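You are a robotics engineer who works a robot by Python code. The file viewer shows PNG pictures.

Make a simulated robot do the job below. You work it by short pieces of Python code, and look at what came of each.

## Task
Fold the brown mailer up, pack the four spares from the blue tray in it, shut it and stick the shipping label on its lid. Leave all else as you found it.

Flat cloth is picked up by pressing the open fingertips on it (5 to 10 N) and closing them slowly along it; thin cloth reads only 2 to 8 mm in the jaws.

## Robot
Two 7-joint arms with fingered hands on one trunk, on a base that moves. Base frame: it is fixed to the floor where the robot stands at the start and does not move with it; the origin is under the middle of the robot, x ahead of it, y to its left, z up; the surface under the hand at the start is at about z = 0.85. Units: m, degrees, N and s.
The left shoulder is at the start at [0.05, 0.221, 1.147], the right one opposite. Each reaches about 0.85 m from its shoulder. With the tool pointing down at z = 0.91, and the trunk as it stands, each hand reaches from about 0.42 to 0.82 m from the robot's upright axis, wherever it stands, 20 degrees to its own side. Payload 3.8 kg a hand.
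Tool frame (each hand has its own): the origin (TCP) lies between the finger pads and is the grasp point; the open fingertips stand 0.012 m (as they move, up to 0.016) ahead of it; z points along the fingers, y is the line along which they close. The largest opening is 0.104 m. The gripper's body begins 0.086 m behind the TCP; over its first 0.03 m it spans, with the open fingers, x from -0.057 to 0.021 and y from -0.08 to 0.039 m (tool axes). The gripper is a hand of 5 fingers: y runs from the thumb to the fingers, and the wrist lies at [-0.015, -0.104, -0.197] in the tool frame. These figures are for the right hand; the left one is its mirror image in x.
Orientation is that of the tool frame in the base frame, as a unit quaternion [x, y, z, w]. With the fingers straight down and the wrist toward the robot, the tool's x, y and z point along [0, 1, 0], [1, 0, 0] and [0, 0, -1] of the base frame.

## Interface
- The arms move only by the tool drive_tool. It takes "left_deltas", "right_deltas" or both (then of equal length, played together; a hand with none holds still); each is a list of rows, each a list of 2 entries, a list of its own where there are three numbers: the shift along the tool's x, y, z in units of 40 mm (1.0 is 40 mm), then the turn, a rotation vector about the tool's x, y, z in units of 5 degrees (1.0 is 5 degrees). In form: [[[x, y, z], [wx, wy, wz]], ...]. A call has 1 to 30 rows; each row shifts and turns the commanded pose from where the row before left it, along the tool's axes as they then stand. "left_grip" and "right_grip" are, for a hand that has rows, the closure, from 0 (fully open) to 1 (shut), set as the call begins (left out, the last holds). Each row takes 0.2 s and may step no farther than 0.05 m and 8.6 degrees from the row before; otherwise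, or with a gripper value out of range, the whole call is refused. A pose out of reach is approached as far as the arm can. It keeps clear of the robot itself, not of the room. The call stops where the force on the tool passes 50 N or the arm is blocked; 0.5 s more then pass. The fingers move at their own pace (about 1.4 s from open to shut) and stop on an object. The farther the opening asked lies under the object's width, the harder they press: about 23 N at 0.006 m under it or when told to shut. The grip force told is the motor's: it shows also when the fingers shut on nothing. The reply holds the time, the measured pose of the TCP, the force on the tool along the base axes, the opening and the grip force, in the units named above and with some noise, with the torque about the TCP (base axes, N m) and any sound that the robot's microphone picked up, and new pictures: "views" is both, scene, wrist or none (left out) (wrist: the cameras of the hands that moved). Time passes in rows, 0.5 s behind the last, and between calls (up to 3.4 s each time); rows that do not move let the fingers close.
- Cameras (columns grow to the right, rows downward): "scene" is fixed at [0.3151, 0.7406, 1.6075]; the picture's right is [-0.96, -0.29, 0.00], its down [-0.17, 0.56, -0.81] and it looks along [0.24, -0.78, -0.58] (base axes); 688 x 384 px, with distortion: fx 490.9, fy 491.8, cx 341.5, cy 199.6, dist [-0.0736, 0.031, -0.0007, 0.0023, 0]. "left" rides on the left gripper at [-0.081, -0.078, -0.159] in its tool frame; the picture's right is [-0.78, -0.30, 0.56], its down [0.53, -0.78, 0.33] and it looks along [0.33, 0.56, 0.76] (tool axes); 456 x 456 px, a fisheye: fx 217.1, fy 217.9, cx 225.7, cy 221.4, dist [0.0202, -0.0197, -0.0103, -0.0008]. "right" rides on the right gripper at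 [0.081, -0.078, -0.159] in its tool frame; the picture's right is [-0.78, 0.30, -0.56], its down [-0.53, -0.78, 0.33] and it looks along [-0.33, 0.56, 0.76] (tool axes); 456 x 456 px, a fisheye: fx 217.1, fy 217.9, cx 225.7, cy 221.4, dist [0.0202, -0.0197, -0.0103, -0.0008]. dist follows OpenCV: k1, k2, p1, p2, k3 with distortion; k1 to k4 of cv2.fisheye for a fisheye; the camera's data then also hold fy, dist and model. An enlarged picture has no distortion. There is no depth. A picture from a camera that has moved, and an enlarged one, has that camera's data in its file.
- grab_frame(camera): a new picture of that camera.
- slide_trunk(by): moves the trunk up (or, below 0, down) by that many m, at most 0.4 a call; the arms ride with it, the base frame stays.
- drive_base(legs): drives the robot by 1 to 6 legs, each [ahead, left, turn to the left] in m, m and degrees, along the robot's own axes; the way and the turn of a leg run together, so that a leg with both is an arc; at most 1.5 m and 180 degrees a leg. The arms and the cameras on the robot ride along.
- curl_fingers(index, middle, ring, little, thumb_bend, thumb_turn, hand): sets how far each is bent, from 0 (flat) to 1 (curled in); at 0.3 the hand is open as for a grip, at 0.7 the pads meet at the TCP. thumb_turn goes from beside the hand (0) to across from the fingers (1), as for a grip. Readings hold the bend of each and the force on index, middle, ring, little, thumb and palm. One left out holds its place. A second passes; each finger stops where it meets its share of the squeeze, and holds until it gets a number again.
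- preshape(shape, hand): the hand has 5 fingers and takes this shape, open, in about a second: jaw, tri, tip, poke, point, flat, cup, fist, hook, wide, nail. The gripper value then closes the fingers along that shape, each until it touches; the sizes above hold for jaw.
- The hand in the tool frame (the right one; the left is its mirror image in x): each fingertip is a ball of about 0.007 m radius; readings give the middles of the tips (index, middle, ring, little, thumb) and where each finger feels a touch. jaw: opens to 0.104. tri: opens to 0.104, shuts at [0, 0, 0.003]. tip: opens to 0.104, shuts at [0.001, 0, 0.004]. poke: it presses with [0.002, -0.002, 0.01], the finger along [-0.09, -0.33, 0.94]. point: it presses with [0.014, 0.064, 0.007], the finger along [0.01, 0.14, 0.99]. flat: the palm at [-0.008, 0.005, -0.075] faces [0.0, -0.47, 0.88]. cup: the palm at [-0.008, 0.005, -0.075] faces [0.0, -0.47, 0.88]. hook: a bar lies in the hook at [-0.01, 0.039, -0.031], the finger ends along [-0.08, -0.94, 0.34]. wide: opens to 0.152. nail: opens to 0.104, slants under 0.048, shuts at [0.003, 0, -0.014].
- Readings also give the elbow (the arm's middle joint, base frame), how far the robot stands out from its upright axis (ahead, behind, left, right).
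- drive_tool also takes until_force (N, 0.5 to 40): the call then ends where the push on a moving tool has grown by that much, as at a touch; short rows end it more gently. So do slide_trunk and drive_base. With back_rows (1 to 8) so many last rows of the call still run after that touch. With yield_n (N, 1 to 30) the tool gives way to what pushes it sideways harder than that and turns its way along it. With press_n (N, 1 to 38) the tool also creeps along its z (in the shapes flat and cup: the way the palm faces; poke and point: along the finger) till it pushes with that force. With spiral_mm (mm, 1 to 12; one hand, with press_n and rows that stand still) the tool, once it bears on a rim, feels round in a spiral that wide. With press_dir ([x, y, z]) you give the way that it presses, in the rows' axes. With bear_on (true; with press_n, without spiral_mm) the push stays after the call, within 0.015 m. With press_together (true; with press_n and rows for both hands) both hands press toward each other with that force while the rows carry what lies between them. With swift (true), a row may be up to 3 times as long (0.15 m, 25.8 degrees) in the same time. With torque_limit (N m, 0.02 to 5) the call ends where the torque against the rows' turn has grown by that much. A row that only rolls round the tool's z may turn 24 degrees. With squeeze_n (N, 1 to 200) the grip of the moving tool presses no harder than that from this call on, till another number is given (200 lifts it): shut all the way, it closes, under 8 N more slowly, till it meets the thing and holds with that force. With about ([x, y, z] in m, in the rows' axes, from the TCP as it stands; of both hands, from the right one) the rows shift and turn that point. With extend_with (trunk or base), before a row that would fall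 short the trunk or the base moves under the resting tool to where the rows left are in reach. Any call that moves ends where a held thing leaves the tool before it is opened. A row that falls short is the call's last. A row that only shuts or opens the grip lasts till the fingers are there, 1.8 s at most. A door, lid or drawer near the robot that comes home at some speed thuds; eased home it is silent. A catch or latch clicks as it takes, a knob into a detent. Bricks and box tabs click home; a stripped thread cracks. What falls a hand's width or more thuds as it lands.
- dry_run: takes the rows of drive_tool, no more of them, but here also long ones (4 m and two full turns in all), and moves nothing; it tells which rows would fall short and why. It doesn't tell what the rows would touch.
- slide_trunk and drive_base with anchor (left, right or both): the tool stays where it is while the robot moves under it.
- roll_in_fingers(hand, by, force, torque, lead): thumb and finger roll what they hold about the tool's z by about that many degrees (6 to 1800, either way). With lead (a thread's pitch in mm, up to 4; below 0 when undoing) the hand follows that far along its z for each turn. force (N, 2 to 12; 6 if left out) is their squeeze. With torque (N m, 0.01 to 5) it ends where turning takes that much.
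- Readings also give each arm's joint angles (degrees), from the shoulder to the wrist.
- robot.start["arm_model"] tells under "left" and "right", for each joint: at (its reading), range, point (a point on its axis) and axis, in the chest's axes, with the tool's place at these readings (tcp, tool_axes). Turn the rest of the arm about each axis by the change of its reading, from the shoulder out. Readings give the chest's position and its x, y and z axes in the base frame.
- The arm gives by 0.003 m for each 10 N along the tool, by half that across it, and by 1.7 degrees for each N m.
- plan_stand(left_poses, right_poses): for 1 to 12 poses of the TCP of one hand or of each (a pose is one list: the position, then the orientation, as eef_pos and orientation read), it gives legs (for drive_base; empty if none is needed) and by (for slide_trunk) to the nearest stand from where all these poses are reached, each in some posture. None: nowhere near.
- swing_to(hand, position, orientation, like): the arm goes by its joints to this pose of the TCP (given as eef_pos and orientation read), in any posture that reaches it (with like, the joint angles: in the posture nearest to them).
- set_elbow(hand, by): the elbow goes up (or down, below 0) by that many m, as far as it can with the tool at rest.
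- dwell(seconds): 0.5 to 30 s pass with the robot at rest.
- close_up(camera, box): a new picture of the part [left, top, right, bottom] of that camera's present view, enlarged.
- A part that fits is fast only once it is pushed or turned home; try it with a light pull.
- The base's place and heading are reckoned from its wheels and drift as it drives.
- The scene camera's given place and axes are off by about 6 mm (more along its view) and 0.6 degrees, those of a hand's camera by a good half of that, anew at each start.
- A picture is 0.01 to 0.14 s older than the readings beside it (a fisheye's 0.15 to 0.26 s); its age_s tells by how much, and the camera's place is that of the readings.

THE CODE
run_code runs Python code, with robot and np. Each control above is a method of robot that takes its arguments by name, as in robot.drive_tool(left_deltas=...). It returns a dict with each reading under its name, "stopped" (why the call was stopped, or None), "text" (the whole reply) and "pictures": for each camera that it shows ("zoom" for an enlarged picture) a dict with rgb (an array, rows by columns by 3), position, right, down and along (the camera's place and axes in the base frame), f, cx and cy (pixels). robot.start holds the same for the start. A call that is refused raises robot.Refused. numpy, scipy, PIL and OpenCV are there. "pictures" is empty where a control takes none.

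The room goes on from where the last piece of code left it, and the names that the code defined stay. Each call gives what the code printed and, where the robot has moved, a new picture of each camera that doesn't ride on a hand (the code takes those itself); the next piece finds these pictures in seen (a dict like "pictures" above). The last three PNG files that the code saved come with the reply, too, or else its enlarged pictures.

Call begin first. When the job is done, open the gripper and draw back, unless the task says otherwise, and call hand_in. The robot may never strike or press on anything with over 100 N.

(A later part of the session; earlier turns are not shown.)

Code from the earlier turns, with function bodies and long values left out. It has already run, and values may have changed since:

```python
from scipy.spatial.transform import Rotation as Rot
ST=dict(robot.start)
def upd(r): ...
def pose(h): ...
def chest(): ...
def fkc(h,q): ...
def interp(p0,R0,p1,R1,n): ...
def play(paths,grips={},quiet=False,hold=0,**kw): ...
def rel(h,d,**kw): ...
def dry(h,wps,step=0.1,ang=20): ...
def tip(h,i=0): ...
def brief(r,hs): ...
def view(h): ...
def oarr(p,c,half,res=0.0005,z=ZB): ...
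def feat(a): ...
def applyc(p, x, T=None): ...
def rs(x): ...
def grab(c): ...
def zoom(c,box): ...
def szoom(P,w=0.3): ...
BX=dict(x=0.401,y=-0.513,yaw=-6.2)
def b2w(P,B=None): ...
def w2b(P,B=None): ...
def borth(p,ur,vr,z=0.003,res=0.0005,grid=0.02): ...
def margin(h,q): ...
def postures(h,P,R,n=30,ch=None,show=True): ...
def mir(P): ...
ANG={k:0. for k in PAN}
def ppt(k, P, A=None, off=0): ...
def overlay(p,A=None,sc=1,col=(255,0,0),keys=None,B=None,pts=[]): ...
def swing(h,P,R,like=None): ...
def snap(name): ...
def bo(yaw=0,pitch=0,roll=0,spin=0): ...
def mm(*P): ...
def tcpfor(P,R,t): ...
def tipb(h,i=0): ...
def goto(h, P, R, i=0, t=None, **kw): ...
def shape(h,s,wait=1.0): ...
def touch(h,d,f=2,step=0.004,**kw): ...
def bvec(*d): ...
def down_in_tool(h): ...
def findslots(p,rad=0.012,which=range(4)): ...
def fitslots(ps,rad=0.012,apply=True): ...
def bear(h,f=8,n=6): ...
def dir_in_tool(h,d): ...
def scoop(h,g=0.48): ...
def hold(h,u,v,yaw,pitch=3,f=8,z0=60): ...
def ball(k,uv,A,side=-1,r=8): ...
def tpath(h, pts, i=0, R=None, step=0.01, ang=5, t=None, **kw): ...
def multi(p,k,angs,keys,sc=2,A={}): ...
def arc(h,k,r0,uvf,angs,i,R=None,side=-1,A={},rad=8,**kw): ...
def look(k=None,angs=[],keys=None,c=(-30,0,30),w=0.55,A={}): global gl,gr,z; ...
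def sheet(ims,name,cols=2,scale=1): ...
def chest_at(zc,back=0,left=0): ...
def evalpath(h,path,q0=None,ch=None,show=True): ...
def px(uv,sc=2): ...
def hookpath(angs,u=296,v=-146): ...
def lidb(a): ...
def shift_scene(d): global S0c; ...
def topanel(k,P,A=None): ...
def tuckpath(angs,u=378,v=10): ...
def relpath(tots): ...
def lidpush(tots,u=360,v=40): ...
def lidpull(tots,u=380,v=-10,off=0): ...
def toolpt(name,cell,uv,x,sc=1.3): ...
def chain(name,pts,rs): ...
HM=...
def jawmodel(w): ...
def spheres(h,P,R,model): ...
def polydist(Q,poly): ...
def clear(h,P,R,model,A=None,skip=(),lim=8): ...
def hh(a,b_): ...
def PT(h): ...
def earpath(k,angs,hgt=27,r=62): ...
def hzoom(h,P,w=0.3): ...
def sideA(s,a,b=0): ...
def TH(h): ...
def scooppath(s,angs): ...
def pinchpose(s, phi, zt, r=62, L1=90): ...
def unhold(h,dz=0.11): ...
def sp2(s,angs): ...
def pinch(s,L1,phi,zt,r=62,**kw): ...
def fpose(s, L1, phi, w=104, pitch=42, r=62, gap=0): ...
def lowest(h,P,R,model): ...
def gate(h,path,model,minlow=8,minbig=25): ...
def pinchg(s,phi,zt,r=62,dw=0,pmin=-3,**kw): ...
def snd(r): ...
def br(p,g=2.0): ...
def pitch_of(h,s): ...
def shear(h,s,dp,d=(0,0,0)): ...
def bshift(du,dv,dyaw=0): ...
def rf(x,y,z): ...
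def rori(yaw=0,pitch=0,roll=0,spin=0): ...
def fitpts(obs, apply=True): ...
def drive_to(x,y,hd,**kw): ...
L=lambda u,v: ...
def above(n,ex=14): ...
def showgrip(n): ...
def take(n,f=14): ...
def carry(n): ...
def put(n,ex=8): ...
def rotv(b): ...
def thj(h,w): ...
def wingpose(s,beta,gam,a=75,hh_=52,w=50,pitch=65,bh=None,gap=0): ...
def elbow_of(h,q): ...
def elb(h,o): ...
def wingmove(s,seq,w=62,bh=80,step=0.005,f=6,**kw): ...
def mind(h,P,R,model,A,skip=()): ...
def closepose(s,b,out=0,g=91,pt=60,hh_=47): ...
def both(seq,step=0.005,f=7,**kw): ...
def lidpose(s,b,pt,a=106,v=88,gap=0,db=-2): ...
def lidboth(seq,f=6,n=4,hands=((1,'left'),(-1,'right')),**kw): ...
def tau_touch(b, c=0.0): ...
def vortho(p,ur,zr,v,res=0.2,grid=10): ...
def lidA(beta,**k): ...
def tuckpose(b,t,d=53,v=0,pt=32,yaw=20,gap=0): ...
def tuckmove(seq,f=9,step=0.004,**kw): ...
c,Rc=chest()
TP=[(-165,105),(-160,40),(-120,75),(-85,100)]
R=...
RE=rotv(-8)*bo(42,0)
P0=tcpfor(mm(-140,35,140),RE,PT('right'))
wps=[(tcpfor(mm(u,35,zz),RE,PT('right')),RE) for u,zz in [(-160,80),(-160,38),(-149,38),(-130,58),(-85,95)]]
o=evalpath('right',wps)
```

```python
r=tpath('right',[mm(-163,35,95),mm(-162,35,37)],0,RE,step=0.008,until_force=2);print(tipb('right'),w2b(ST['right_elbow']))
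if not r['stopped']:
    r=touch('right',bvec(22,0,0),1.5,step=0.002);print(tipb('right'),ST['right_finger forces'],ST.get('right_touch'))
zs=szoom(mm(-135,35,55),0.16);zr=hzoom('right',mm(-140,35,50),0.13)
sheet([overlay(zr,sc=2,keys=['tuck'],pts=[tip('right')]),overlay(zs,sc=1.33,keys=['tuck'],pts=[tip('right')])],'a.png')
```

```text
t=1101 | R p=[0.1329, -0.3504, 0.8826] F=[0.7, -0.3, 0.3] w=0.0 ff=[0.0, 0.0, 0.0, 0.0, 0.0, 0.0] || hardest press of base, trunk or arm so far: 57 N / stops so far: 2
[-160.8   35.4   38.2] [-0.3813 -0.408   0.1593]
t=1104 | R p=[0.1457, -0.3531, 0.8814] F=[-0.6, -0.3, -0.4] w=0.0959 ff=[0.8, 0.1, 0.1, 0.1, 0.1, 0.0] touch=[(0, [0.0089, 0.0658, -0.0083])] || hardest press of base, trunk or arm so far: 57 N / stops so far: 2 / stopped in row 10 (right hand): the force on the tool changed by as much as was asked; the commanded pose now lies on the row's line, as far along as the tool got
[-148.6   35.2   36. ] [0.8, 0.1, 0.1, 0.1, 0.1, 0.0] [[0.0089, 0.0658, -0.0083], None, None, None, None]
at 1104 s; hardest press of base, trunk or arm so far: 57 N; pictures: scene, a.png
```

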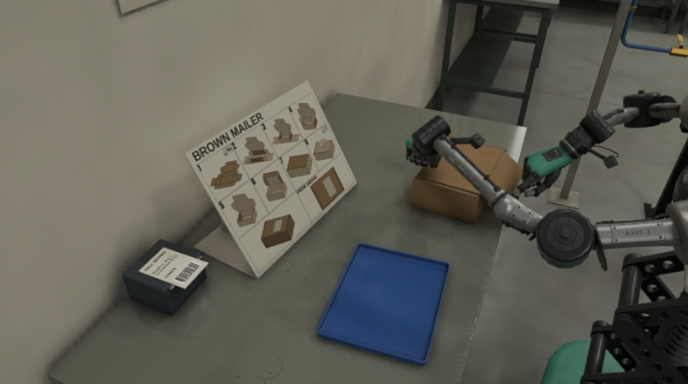

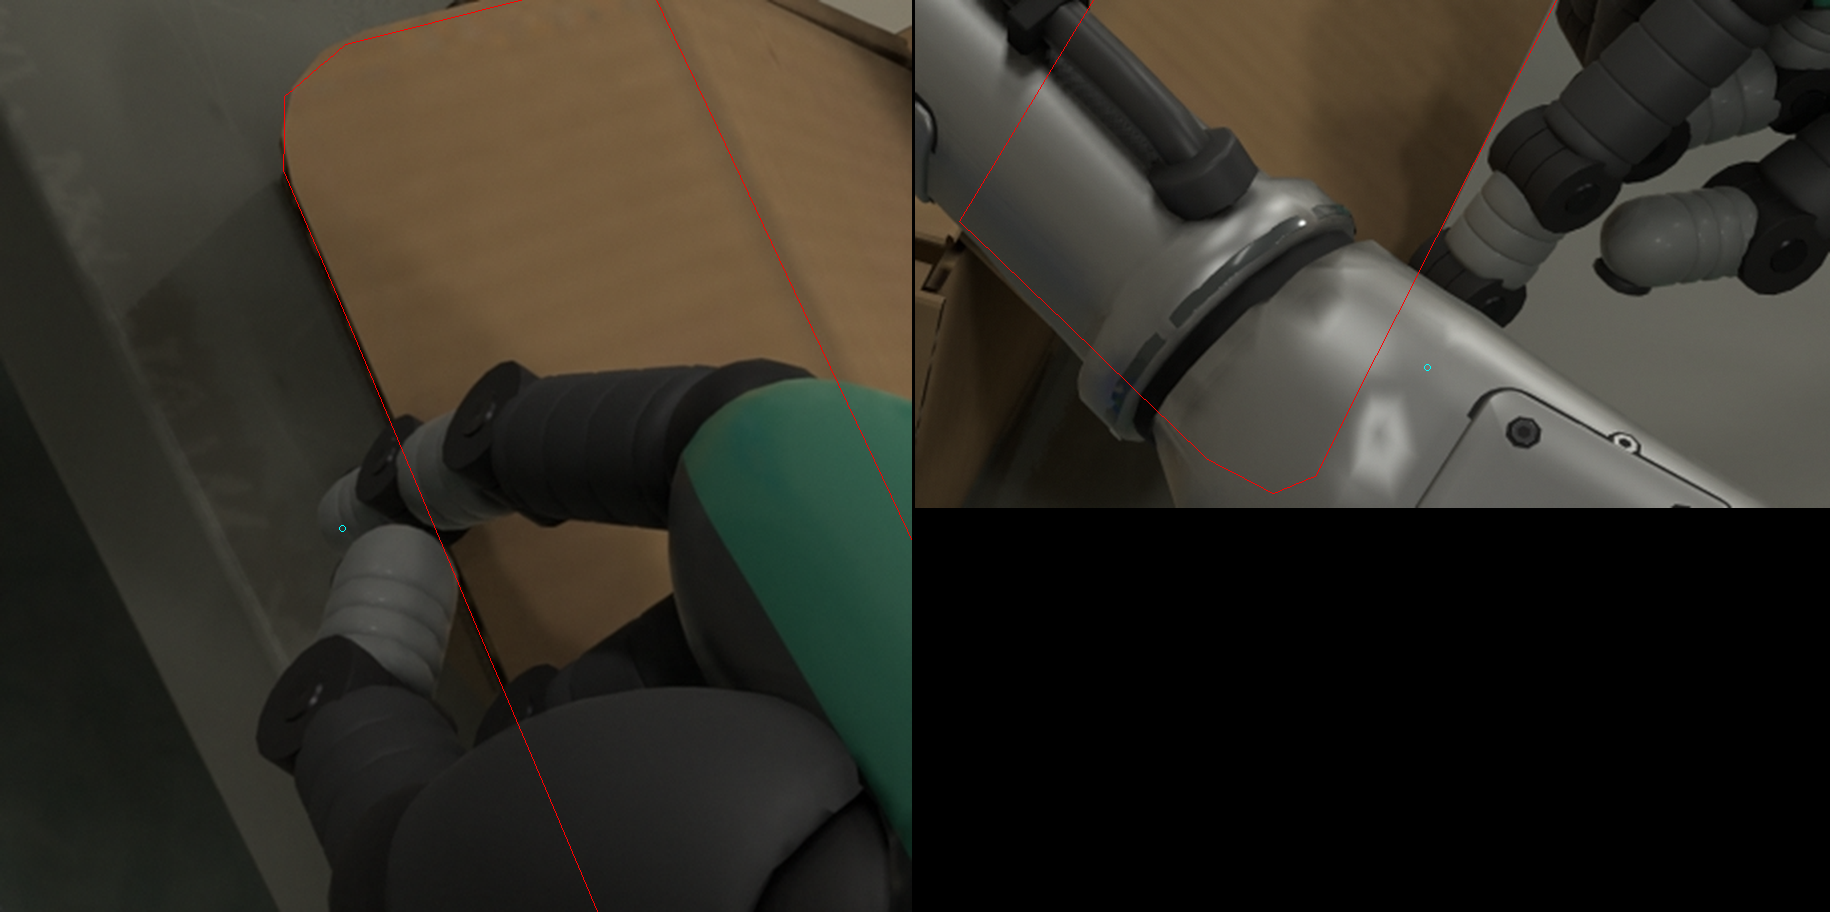

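```python
def bf(h): return Rot.from_euler('z',-BX['yaw'],degrees=True).apply(ST[h+'_mean force']).round(1)
def edgemove(b,t,f=8):
    E=ppt('tuck',(395,0),lidA(b,tuck=t))*1000
    r=tpath('right',[mm(E[0]-6.5,35,E[2]-10)],0,RE,step=0.003,until_force=f,quiet=True,t=PT('right'));play({'right':[]},hold=2,quiet=True)
    print((b,t),E.round(),'ball',tipb('right'),'F',bf('right'),ST['right_finger forces'],ST.get('right_touch')[0],'| L',bf('left'),tipb('left'));return r
for b,t in [(4,42),(7,50),(11,60),(16,70)]:
    r=edgemove(b,t);tz=ST['right_touch'][0]
    if r['stopped'] or np.linalg.norm(ST['right_mean force'])>10 or tz is None or tz[2]>-0.001 or tz[2]<-0.03:break
look(None,keys=['base','lid','L1','F','tuck'],c=(-50,40,80),w=0.36,A=lidA(b,tuck=t))
```

```text
(4, 42) [-139.    0.   47.] ball [-145.7   35.1   38.1] F [-3.1 -0.2 -0.5] [3.2, 0.0, 0.1, 0.0, 0.0, 0.0] [0.009, 0.066, -0.0085] | L [0.9 0.2 8.7] [72.3 35.6 88.5]
(7, 50) [-134.    0.   51.] ball [-141.1   35.9   41.4] F [-4.1 -0.3 -0.9] [4.4, 0.0, 0.0, 0.0, 0.1, 0.2] [0.0083, 0.0657, -0.0088] | L [1.4 0.5 9.1] [72.5 34.5 90.2]
(11, 60) [-126.    0.   56.] ball [-133.2   34.3   44.7] F [-4.9 -0.2 -1.1] [5.2, 0.0, 0.0, 0.0, 0.0, 0.1] [0.0095, 0.0662, -0.0093] | L [2.8 0.8 9.7] [74.4 34.6 89.9]
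(16, 70) [-118.    0.   66.] ball [-123.8   36.2   57.5] F [-4.7  1.  -1.1] [4.0, 0.0, 0.0, 0.1, 0.1, 0.0] [0.0091, 0.0663, -0.0087] | L [ 2.4 -0.6  9.2] [74.1 34.7 90.4]
at 1112 s; hardest press of base, trunk or arm so far: 57 N; pictures: scene, a.png, b.png
```

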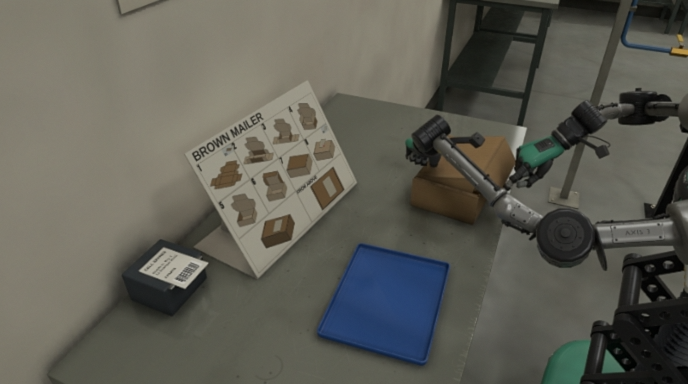

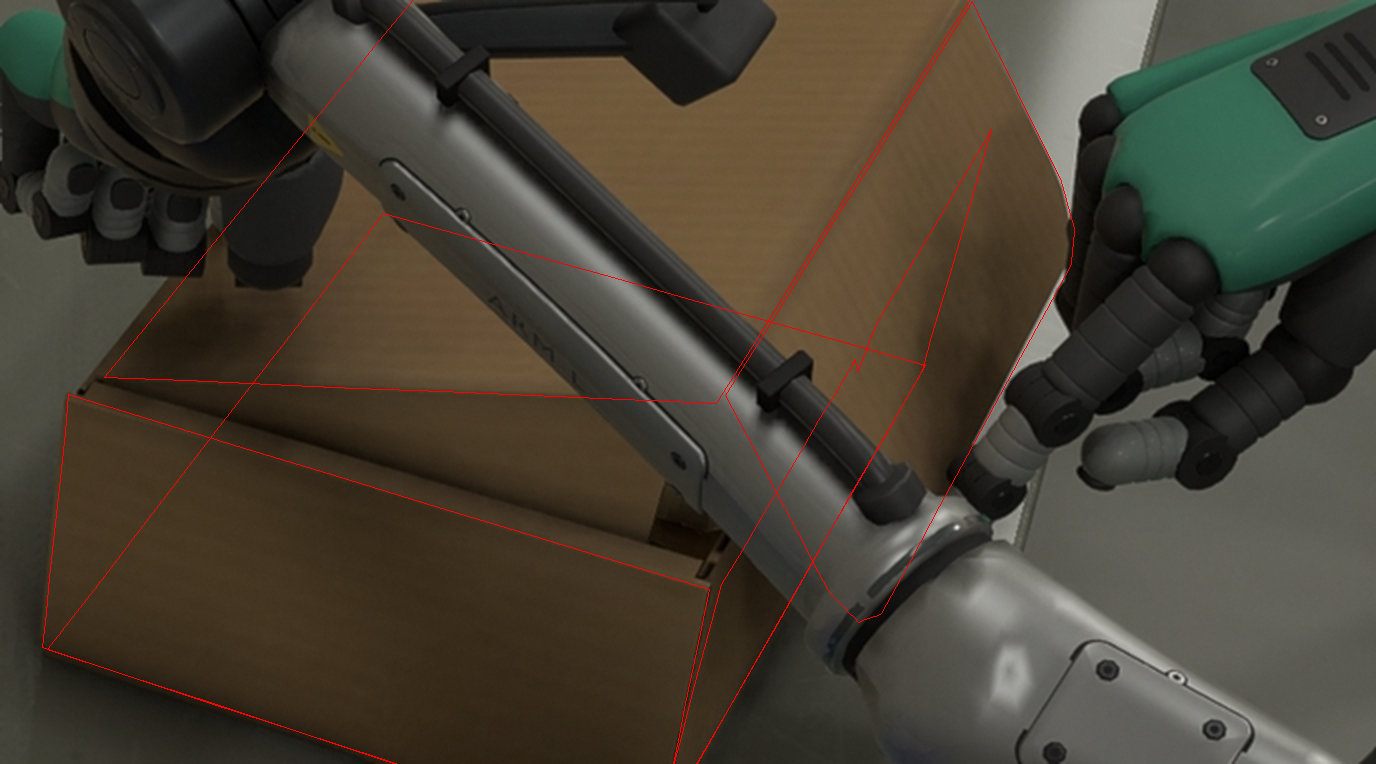

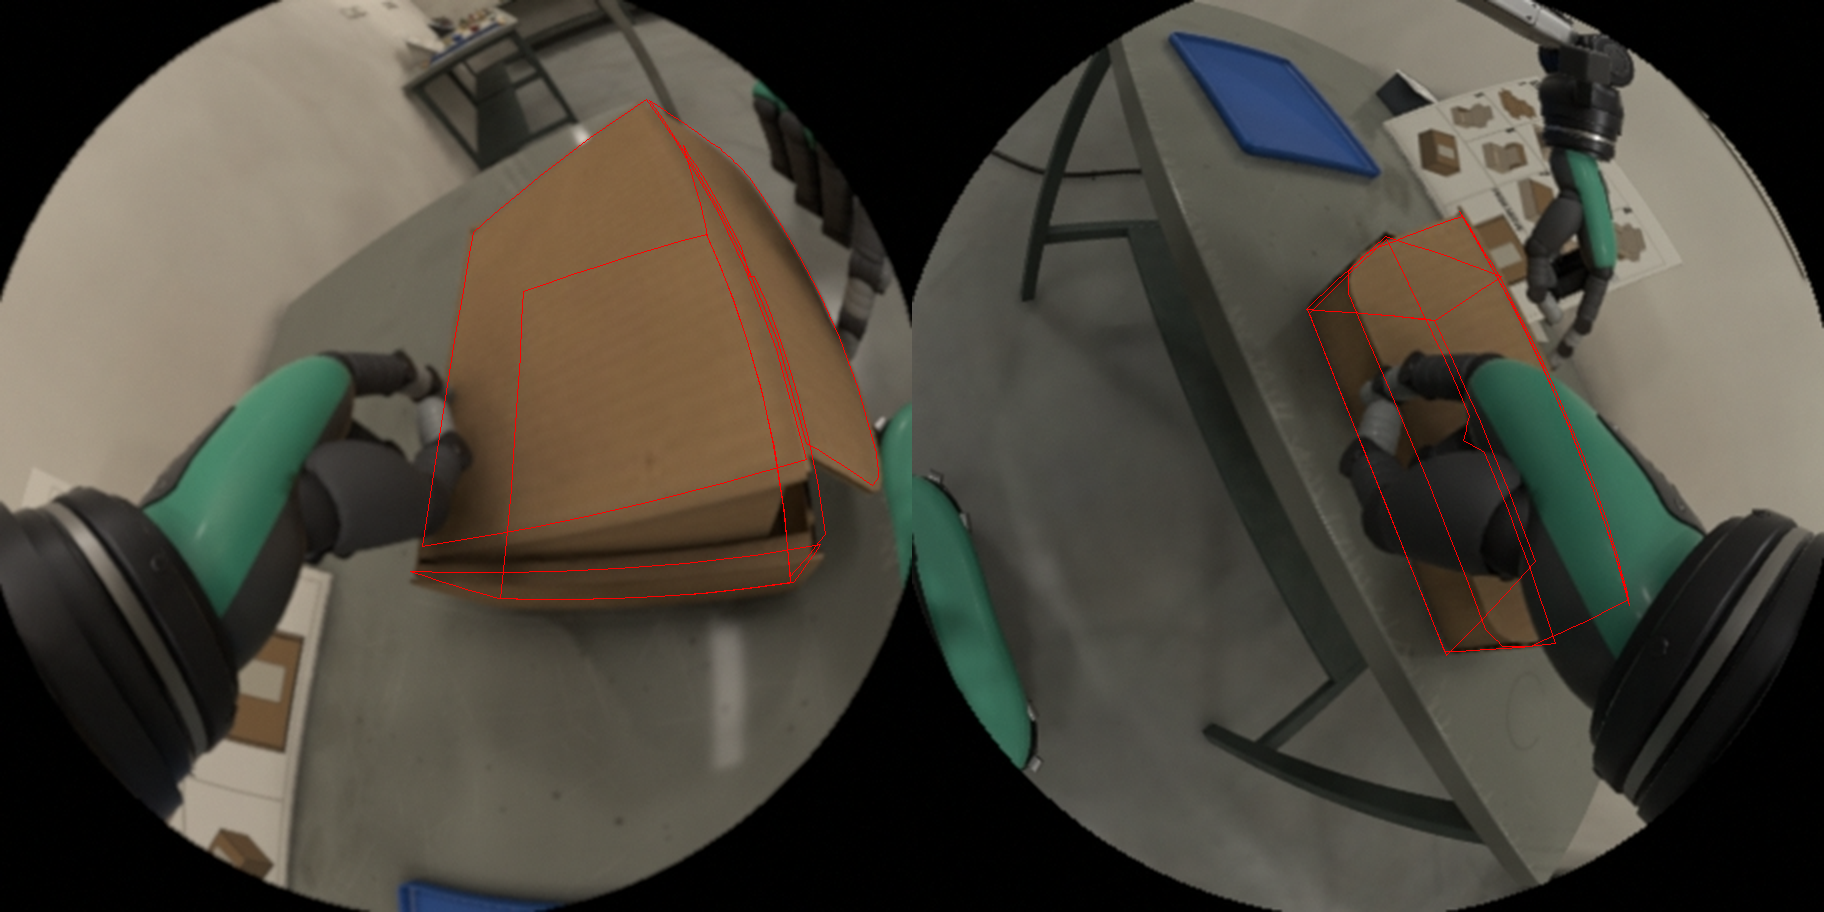

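```python
for b,t in [(22,78),(29,85),(35,93),(37,99),(37,105)]:
    r=edgemove(b,t);tz=ST['right_touch'][0]
    if r['stopped'] or np.linalg.norm(ST['right_mean force'])>10 or tz is None or tz[2]>-0.001 or tz[2]<-0.03:break
look(None,keys=['base','lid','L1','F','tuck','WL'],c=(-50,40,110),w=0.36,A=lidA(b,tuck=t))
```

```text
(22, 78) [-110.    0.   80.] ball [-117.4   35.7   68.6] F [-4.2  0.2 -1.2] [4.0, 0.1, 0.0, 0.0, 0.0, 0.0] [0.0099, 0.0671, -0.0091] | L [ 2.7 -0.3  9.3] [75.1 33.3 91.3]
(29, 85) [-102.    0.   98.] ball [-107.    33.8   88.4] F [-3.6 -0.2 -0.7] [3.5, 0.0, 0.0, 0.1, 0.0, 0.1] [0.0096, 0.0663, -0.009] | L [ 4.2 -0.8  9.8] [75.6 35.6 92.1]
(35, 93) [-91.   0. 110.] ball [-96.8  35.   98.9] F [-4.   0.8 -1.4] [4.0, 0.0, 0.0, 0.0, 0.0, 0.1] [0.0094, 0.0658, -0.0086] | L [ 6.5 -0.7  9.5] [76.2 35.6 91.8]
(37, 99) [-83.   0. 112.] ball [-90.9  34.9 102.3] F [-4.  -0.1 -2.2] [4.5, 0.1, 0.0, 0.0, 0.0, 0.1] [0.0094, 0.0662, -0.0088] | L [ 5.7 -0.4  9.9] [76.1 36.4 93. ]
(37, 105) [-76.   0. 109.] ball [-82.5  35.1  96.2] F [-2.7  0.2 -2. ] [3.0, 0.0, 0.1, 0.1, 0.1, 0.0] [0.0101, 0.0673, -0.0069] | L [ 5.3 -1.2  9.1] [76.6 35.7 92.9]
at 1124 s; hardest press of base, trunk or arm so far: 57 N; pictures: scene, a.png, b.png
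```

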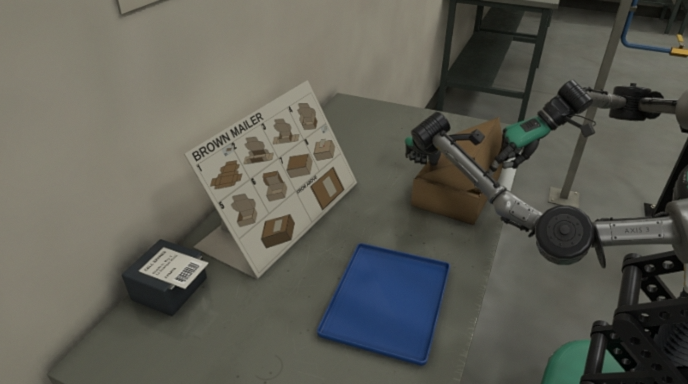

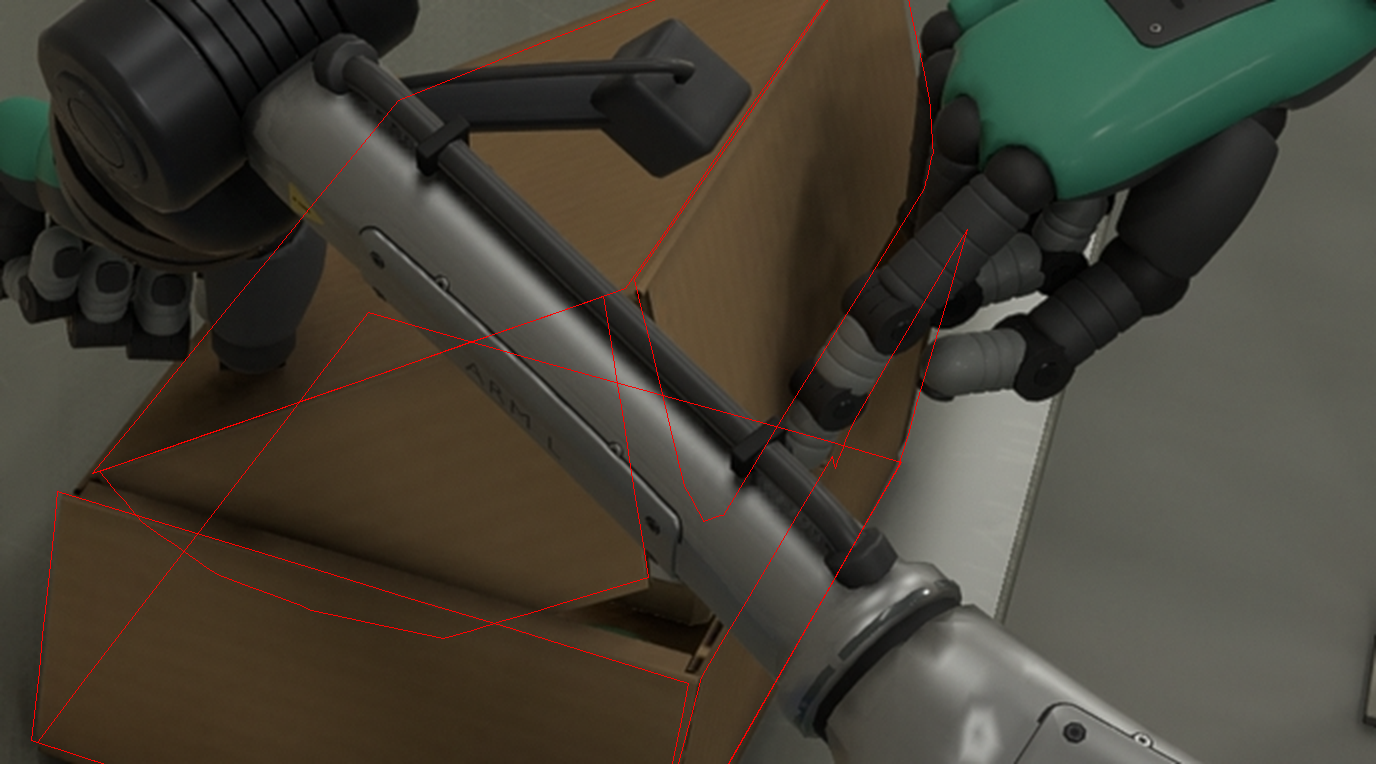

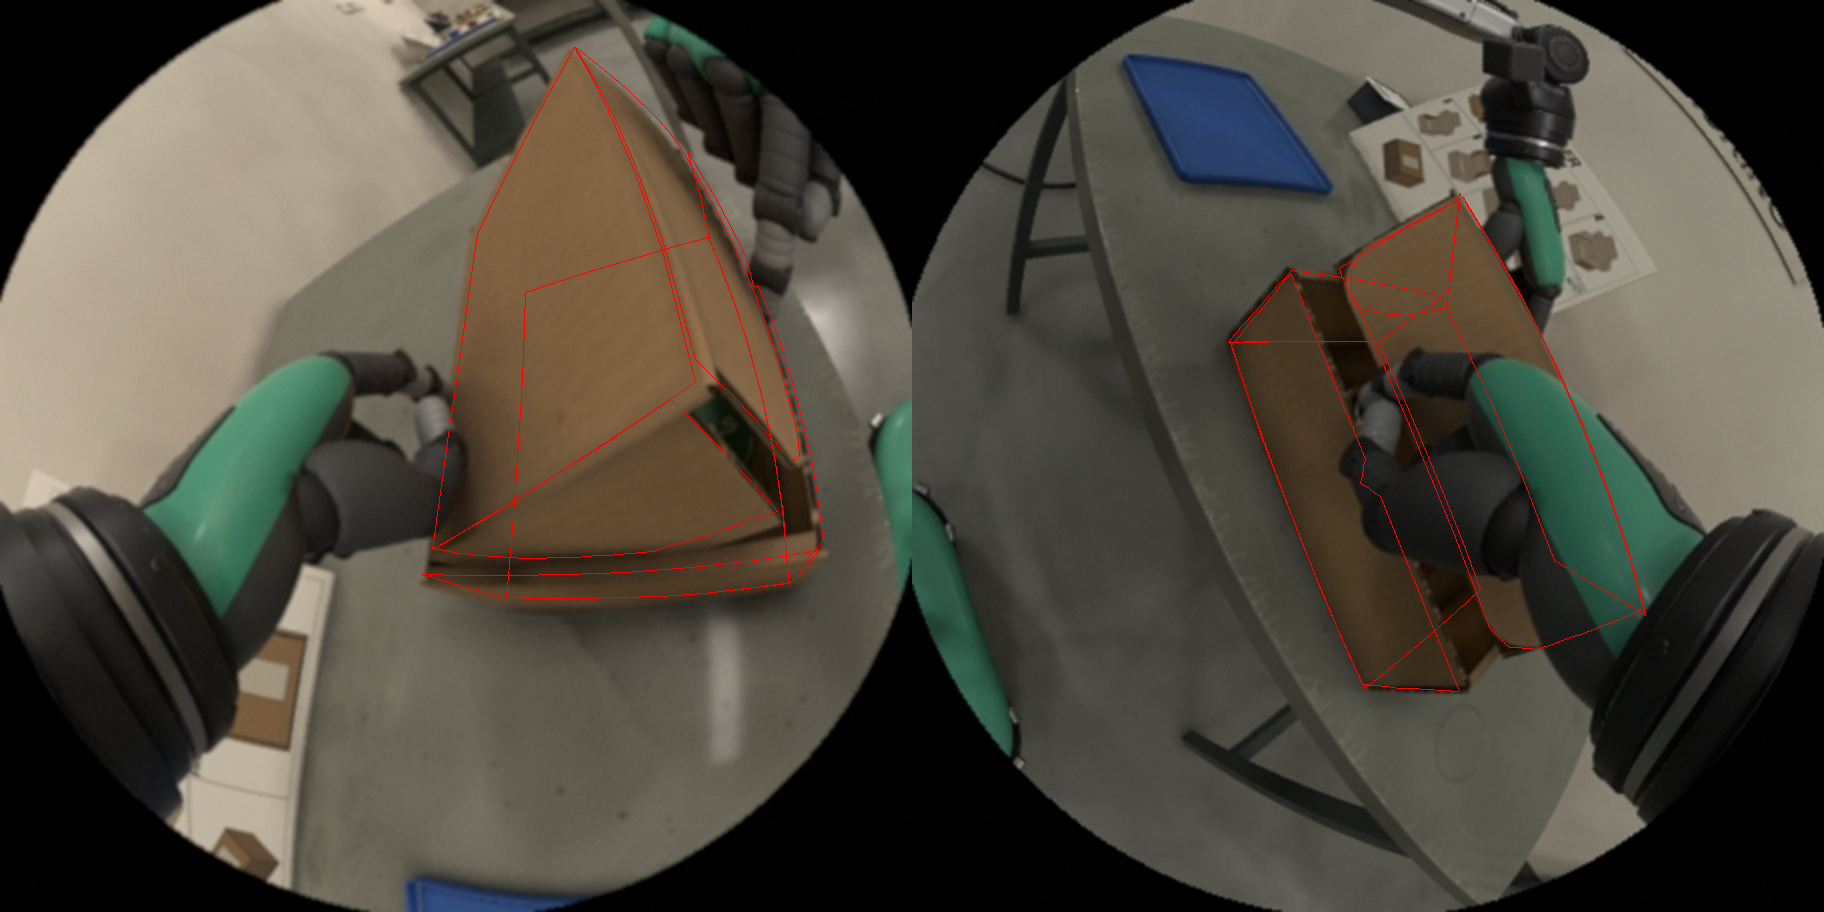

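```python
import inspect
look(A=lidA(36.5,tuck=104.5),keys=['lid','tuck','F'],c=(-20,0,110),w=0.45)
print(tipb('right'),tipb('left'))
```

```text
[-82.5  35.1  96.2] [76.6 35.7 92.9]
at 1124 s; hardest press of base, trunk or arm so far: 57 N; pictures: a.png, b.png
```

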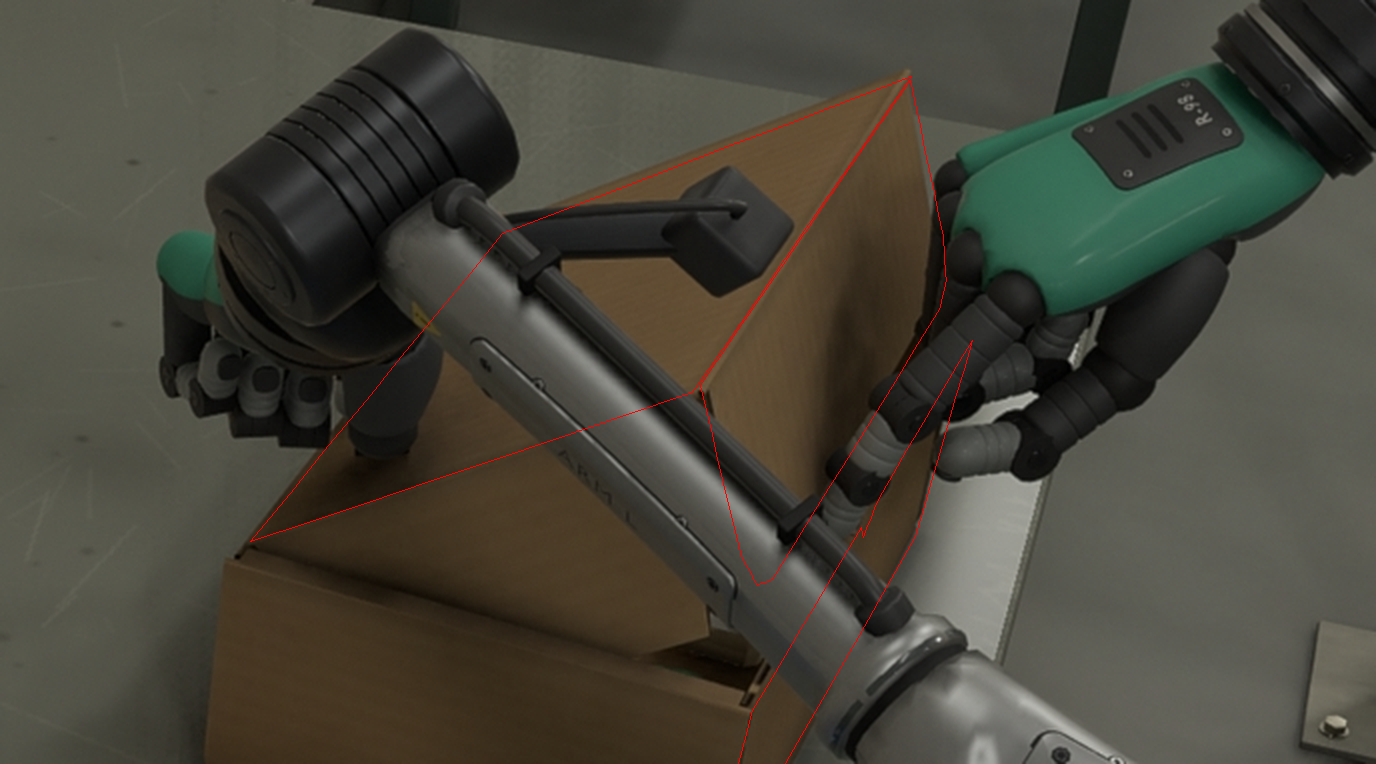

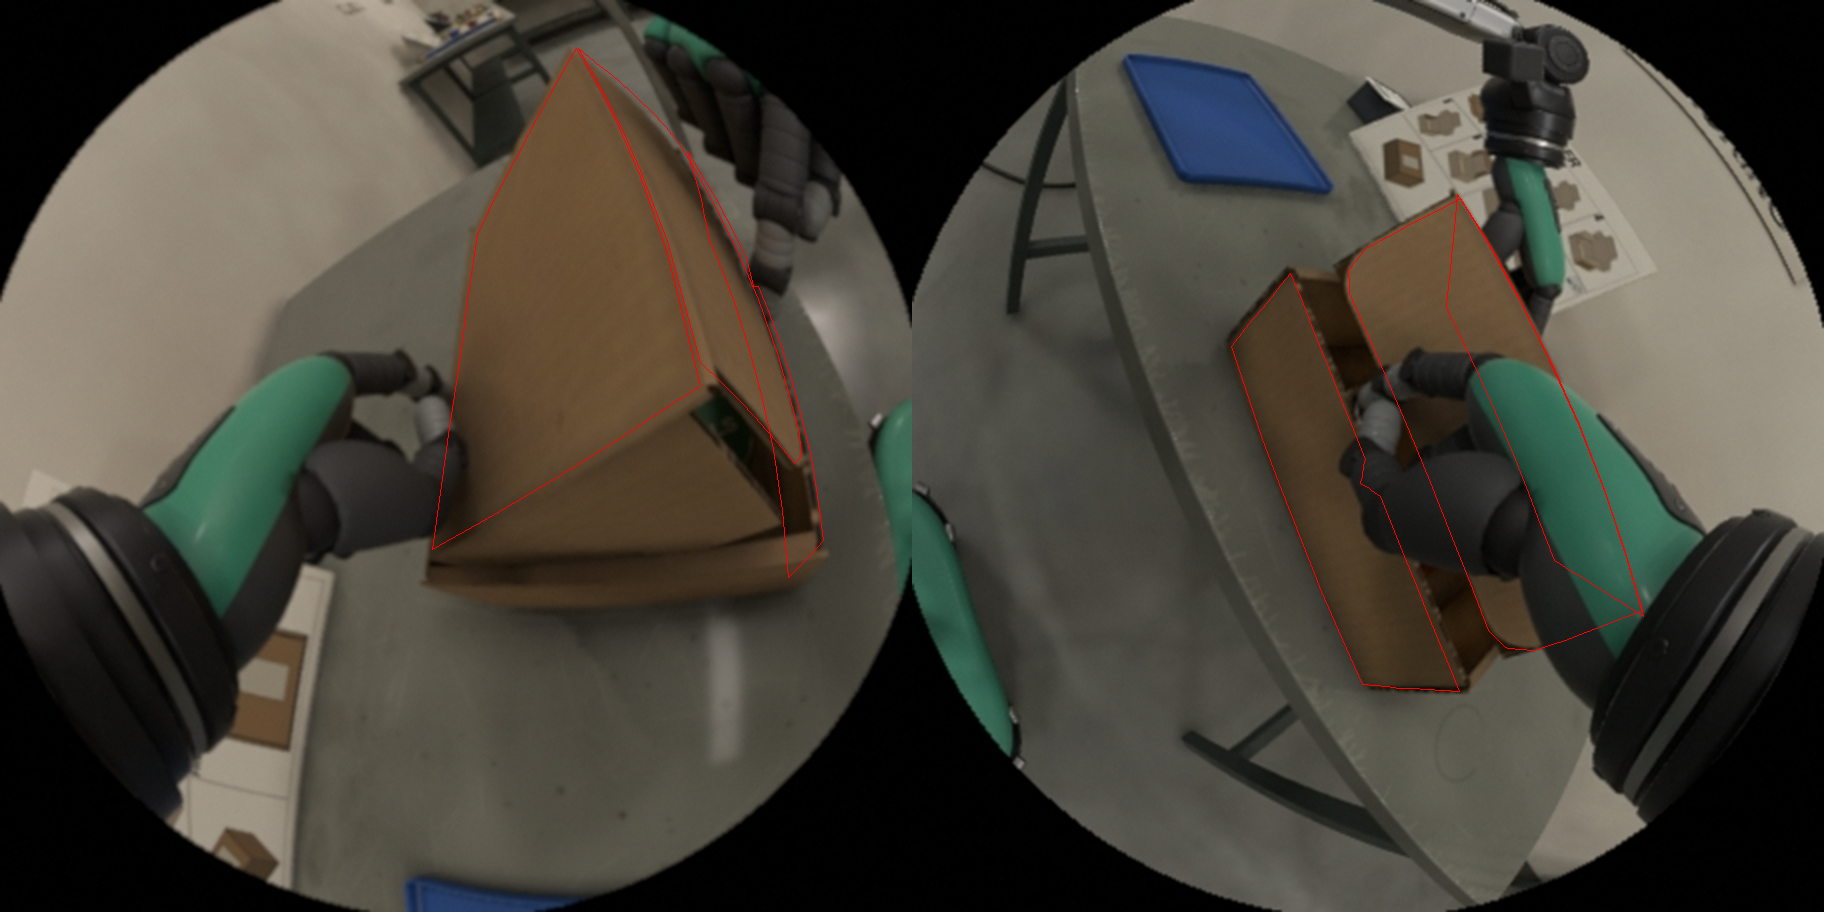

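```python
r=upd(robot.dwell(seconds=0.8));print(r['text'])
print('R',bf('right'),'L',bf('left'))
for b,t in[(36.5,104.5),(34,104.5),(32,105),(30,105),(28,105),(26,105),(24,105),(22,104),(20,103),(15,100),(10,97)]:
    A=lidA(b,tuck=t);print(b,t,'edge',(ppt('tuck',(395,0),A)*1000).round(1),'crease',(ppt('tuck',(321,0),A)*1000).round(1))
```

```text
time_s: 1124.9
left_eef_pos: [0.4119, -0.2966, 0.9368]
left_orientation: [0.993, 0.111, 0.004, 0.051]
left_force: [4.8, -2.6, 9.5]
left_mean force: [4.93, -2.18, 8.66]
left_still pressing with: 9
left_wrist_torque: [-0.14, 0.15, 0.2]
left_grip_width: 0.0004
left_grip_force: 0.0
left_shape: point
left_bend: [0.29, 1.0, 1.0, 1.0, 0.99, 0.87]
left_finger forces: [2.9, 0.0, 0.0, 0.0, 7.4, 0.0]
left_fingertips: [[-0.0145, 0.0624, 0.0011], [0.0081, -0.0069, -0.0585], [0.0252, -0.0087, -0.0616], [0.0366, -0.0088, -0.0671], [-0.018, 0.0315, -0.0259]]
left_touch: [[-0.0157, 0.0601, 0.0051], -, -, -, [-0.0206, 0.0062, -0.0214]]
left_joint angles: [76.3, 20.5, -44.1, 58.4, 78.6, -74.4, -40.8]
left_elbow: [0.1266, -0.0057, 1.0403]
right_eef_pos: [0.2104, -0.3679, 0.9416]
right_orientation: [0.505, 0.86, 0.021, 0.067]
right_force: [-3.6, 0.2, -2.8]
right_mean force: [-2.9, 0.9, -1.67]
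right_wrist_torque: [-0.09, 0.09, 0.15]
right_grip_width: 0.0
right_grip_force: 0.0
right_shape: point
right_bend: [0.28, 1.0, 1.0, 1.0, 0.99, 0.87]
right_finger forces: [3.7, 0.0, 0.0, 0.1, 0.0, 0.1]
right_fingertips: [[0.0137, 0.0624, 0.0001], [-0.0094, -0.0066, -0.0563], [-0.0249, -0.0104, -0.0634], [-0.0371, -0.0099, -0.0666], [0.017, 0.0313, -0.0269]]
right_touch: [[0.0089, 0.068, -0.0052], -, -, -, -]
right_joint angles: [68.6, 42.4, -59.0, 122.2, 51.3, -73.1, 26.6]
right_elbow: [-0.091, -0.6771, 1.0269]
trunk travel left (down, up): [-0.212, 0.244]
robot x, y, heading: [-0.254, -0.2266, -13.2]
stands out: [0.727, 0.374, 0.382, 0.47]
chest position: [-0.2393, -0.23, 1.1382]
chest axes: [[0.9622, -0.2233, -0.1561], [0.2261, 0.9741, 0.0002], [0.152, -0.0355, 0.9877]]
hardest press of base, trunk or arm so far: 57 N
stops so far: 2
R [-3.   0.2 -1.7] L [ 5.3 -1.   8.7]
36.5 104.5 edge [-77.1   0.  107.9] crease [-49.4   0.  176.5]
34 104.5 edge [-78.1   0.  101.1] crease [-53.4   0.  170.9]
32 105 edge [-78.1   0.   95.4] crease [-56.4   0.  166.2]
30 105 edge [-78.4   0.   90. ] crease [-59.3   0.  161.4]
28 105 edge [-78.6   0.   84.5] crease [-62.    0.  156.6]
26 105 edge [-78.6   0.   79. ] crease [-64.5   0.  151.6]
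24 105 edge [-78.4   0.   73.5] crease [-66.8   0.  146.6]
22 104 edge [-79.3   0.   68.2] crease [-69.    0.  141.5]
20 103 edge [-80.    0.   62.9] crease [-71.    0.  136.3]
15 100 edge [-81.6   0.   49.4] crease [-75.2   0.  123.1]
10 97 edge [-82.    0.   35.7] crease [-78.2   0.  109.6]
at 1125 s; hardest press of base, trunk or arm so far: 57 N; pictures: scene
```

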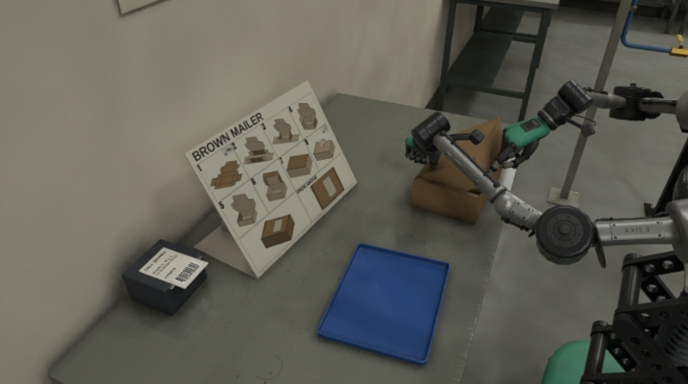

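```python
def touchb(h):
    p,R=pose(h);return [(i,(w2b(p+R.apply(t))*1000).round(1)) for i,t in enumerate(ST[h+'_touch']) if t]
print(touchb('left'),touchb('right'))
def abouthinge(p,R,d):
    H=mm(78,0,82);Q=rotv(d);return H+Q.apply(p-H),Q*R
p,R=pose('left')
pa=[abouthinge(p,R,-d) for d in np.arange(2,31,2)]
o=evalpath('left',pa);print([ (round(x[0],4),round(x[1])) for x in o])
print(robot.start['arm_model']['left'].keys() if isinstance(robot.start['arm_model']['left'],dict) else robot.start['arm_model']['left'])
print([j['range'] for j in robot.start['arm_model']['left']['joints']] if 'joints' in robot.start['arm_model']['left'] else '')
print(HM.keys())
for d in (0,6,12,20):
    P,Q=abouthinge(p,R,-d);print(d,clear('left',P,Q,'point',lidA(36.5-d,tuck=105),lim=25),hh(('left',P,Q,'point'),('right',*pose('right'),'point')))
```

```text
[(0, array([74. , 36.4, 87.9])), (4, array([ 45.4,  85.1, 108.8]))] [(0, array([-75.1,  35.4, 103. ]))]
  maxerr 0.000 minmargin 42 first [ 75.  22. -44.  61.  78. -73. -41.] last [ 59.  33. -42.  88.  66. -48. -43.] err 
[(np.float64(0.0004), 42), (np.float64(0.0004), 44), (np.float64(0.0003), 45), (np.float64(0.0003), 47), (np.float64(0.0003), 49), (np.float64(0.0003), 50), (np.float64(0.0003), 50), (np.float64(0.0003), 51), (np.float64(0.0003), 52), (np.float64(0.0003), 53), (np.float64(0.0003), 54), (np.float64(0.0003), 54), (np.float64(0.0003), 55), (np.float64(0.0003), 55), (np.float64(0.0003), 56)]
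dict_keys(['at', 'range', 'point', 'axis', 'slides', 'tcp', 'tool_axes'])

dict_keys(['point', 'poke', 'scoop'])
0 ['B-idxE 3', 'lid-thumb2 -1', 'WL-thumb1 8'] thumb2/idxE 124
6 ['B-idxE 3', 'lid-thumb2 -1', 'WL-thumb1 8'] camE/idx0 118
12 ['B-idxE 3', 'lid-thumb2 -1', 'WL-thumb1 8'] camE/idx0 109
20 ['B-idxE 3', 'lid-thumb2 -1', 'WL-thumb1 8', 'L2-thumb1 24', 'L3-thumb1 24'] camE/idx1 98
at 1125 s; hardest press of base, trunk or arm so far: 57 N; pictures: none, as the robot has not moved
```

```python
PL0,RL0=pose('left');DL=0
def closestep(d,ballb=None,f=8,n=3):
    global DL
    pas={'left':[abouthinge(PL0,RL0,-x) for x in np.linspace(DL,d,n+1)[1:]]}
    if ballb is not None:
        p,R=pose('right');pas['right']=interp(p,R,tcpfor(mm(*ballb),RE,PT('right')),RE,n)
    r=play(pas,until_force=f,quiet=True);DL=d
    upd(robot.dwell(seconds=0.6))
    print(d,'R',tipb('right'),bf('right'),touchb('right'),'| L',bf('left'),ST['left_finger forces'],touchb('left'),snd(r));return r
closestep(1.5,(-83.5,35,93.5))
closestep(3.5,(-85,35,93))
look('lid',[lidA(b)['lid'] for b in (36,33,30)],keys=['lid','tuck'],c=(-20,0,110),w=0.45,A={'tuck':104.5})
```

```text
1.5 R [-84.8  35.2  95.9] [-2.4  0.5 -1.8] [(0, array([-78.4,  36.4, 101.4]))] | L [ 4.9 -0.8  8.9] [2.4, 0.0, 0.0, 0.1, 7.3, 0.0] [(0, array([71.2, 35. , 89.5])), (4, array([ 43. ,  84.5, 108.1]))] []
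3.5 R [-84.4  34.   93.2] [-2.2  0.6 -2.5] [(0, array([-79. ,  35.6,  97.1]))] | L [ 2.4 -1.4  8.6] [1.4, 0.1, 0.0, 0.0, 7.1, 0.0] [(0, array([71.6, 35.5, 89.2])), (4, array([ 42.3,  84.5, 107.6]))] []
at 1128 s; hardest press of base, trunk or arm so far: 57 N; pictures: scene, a.png, b.png
```

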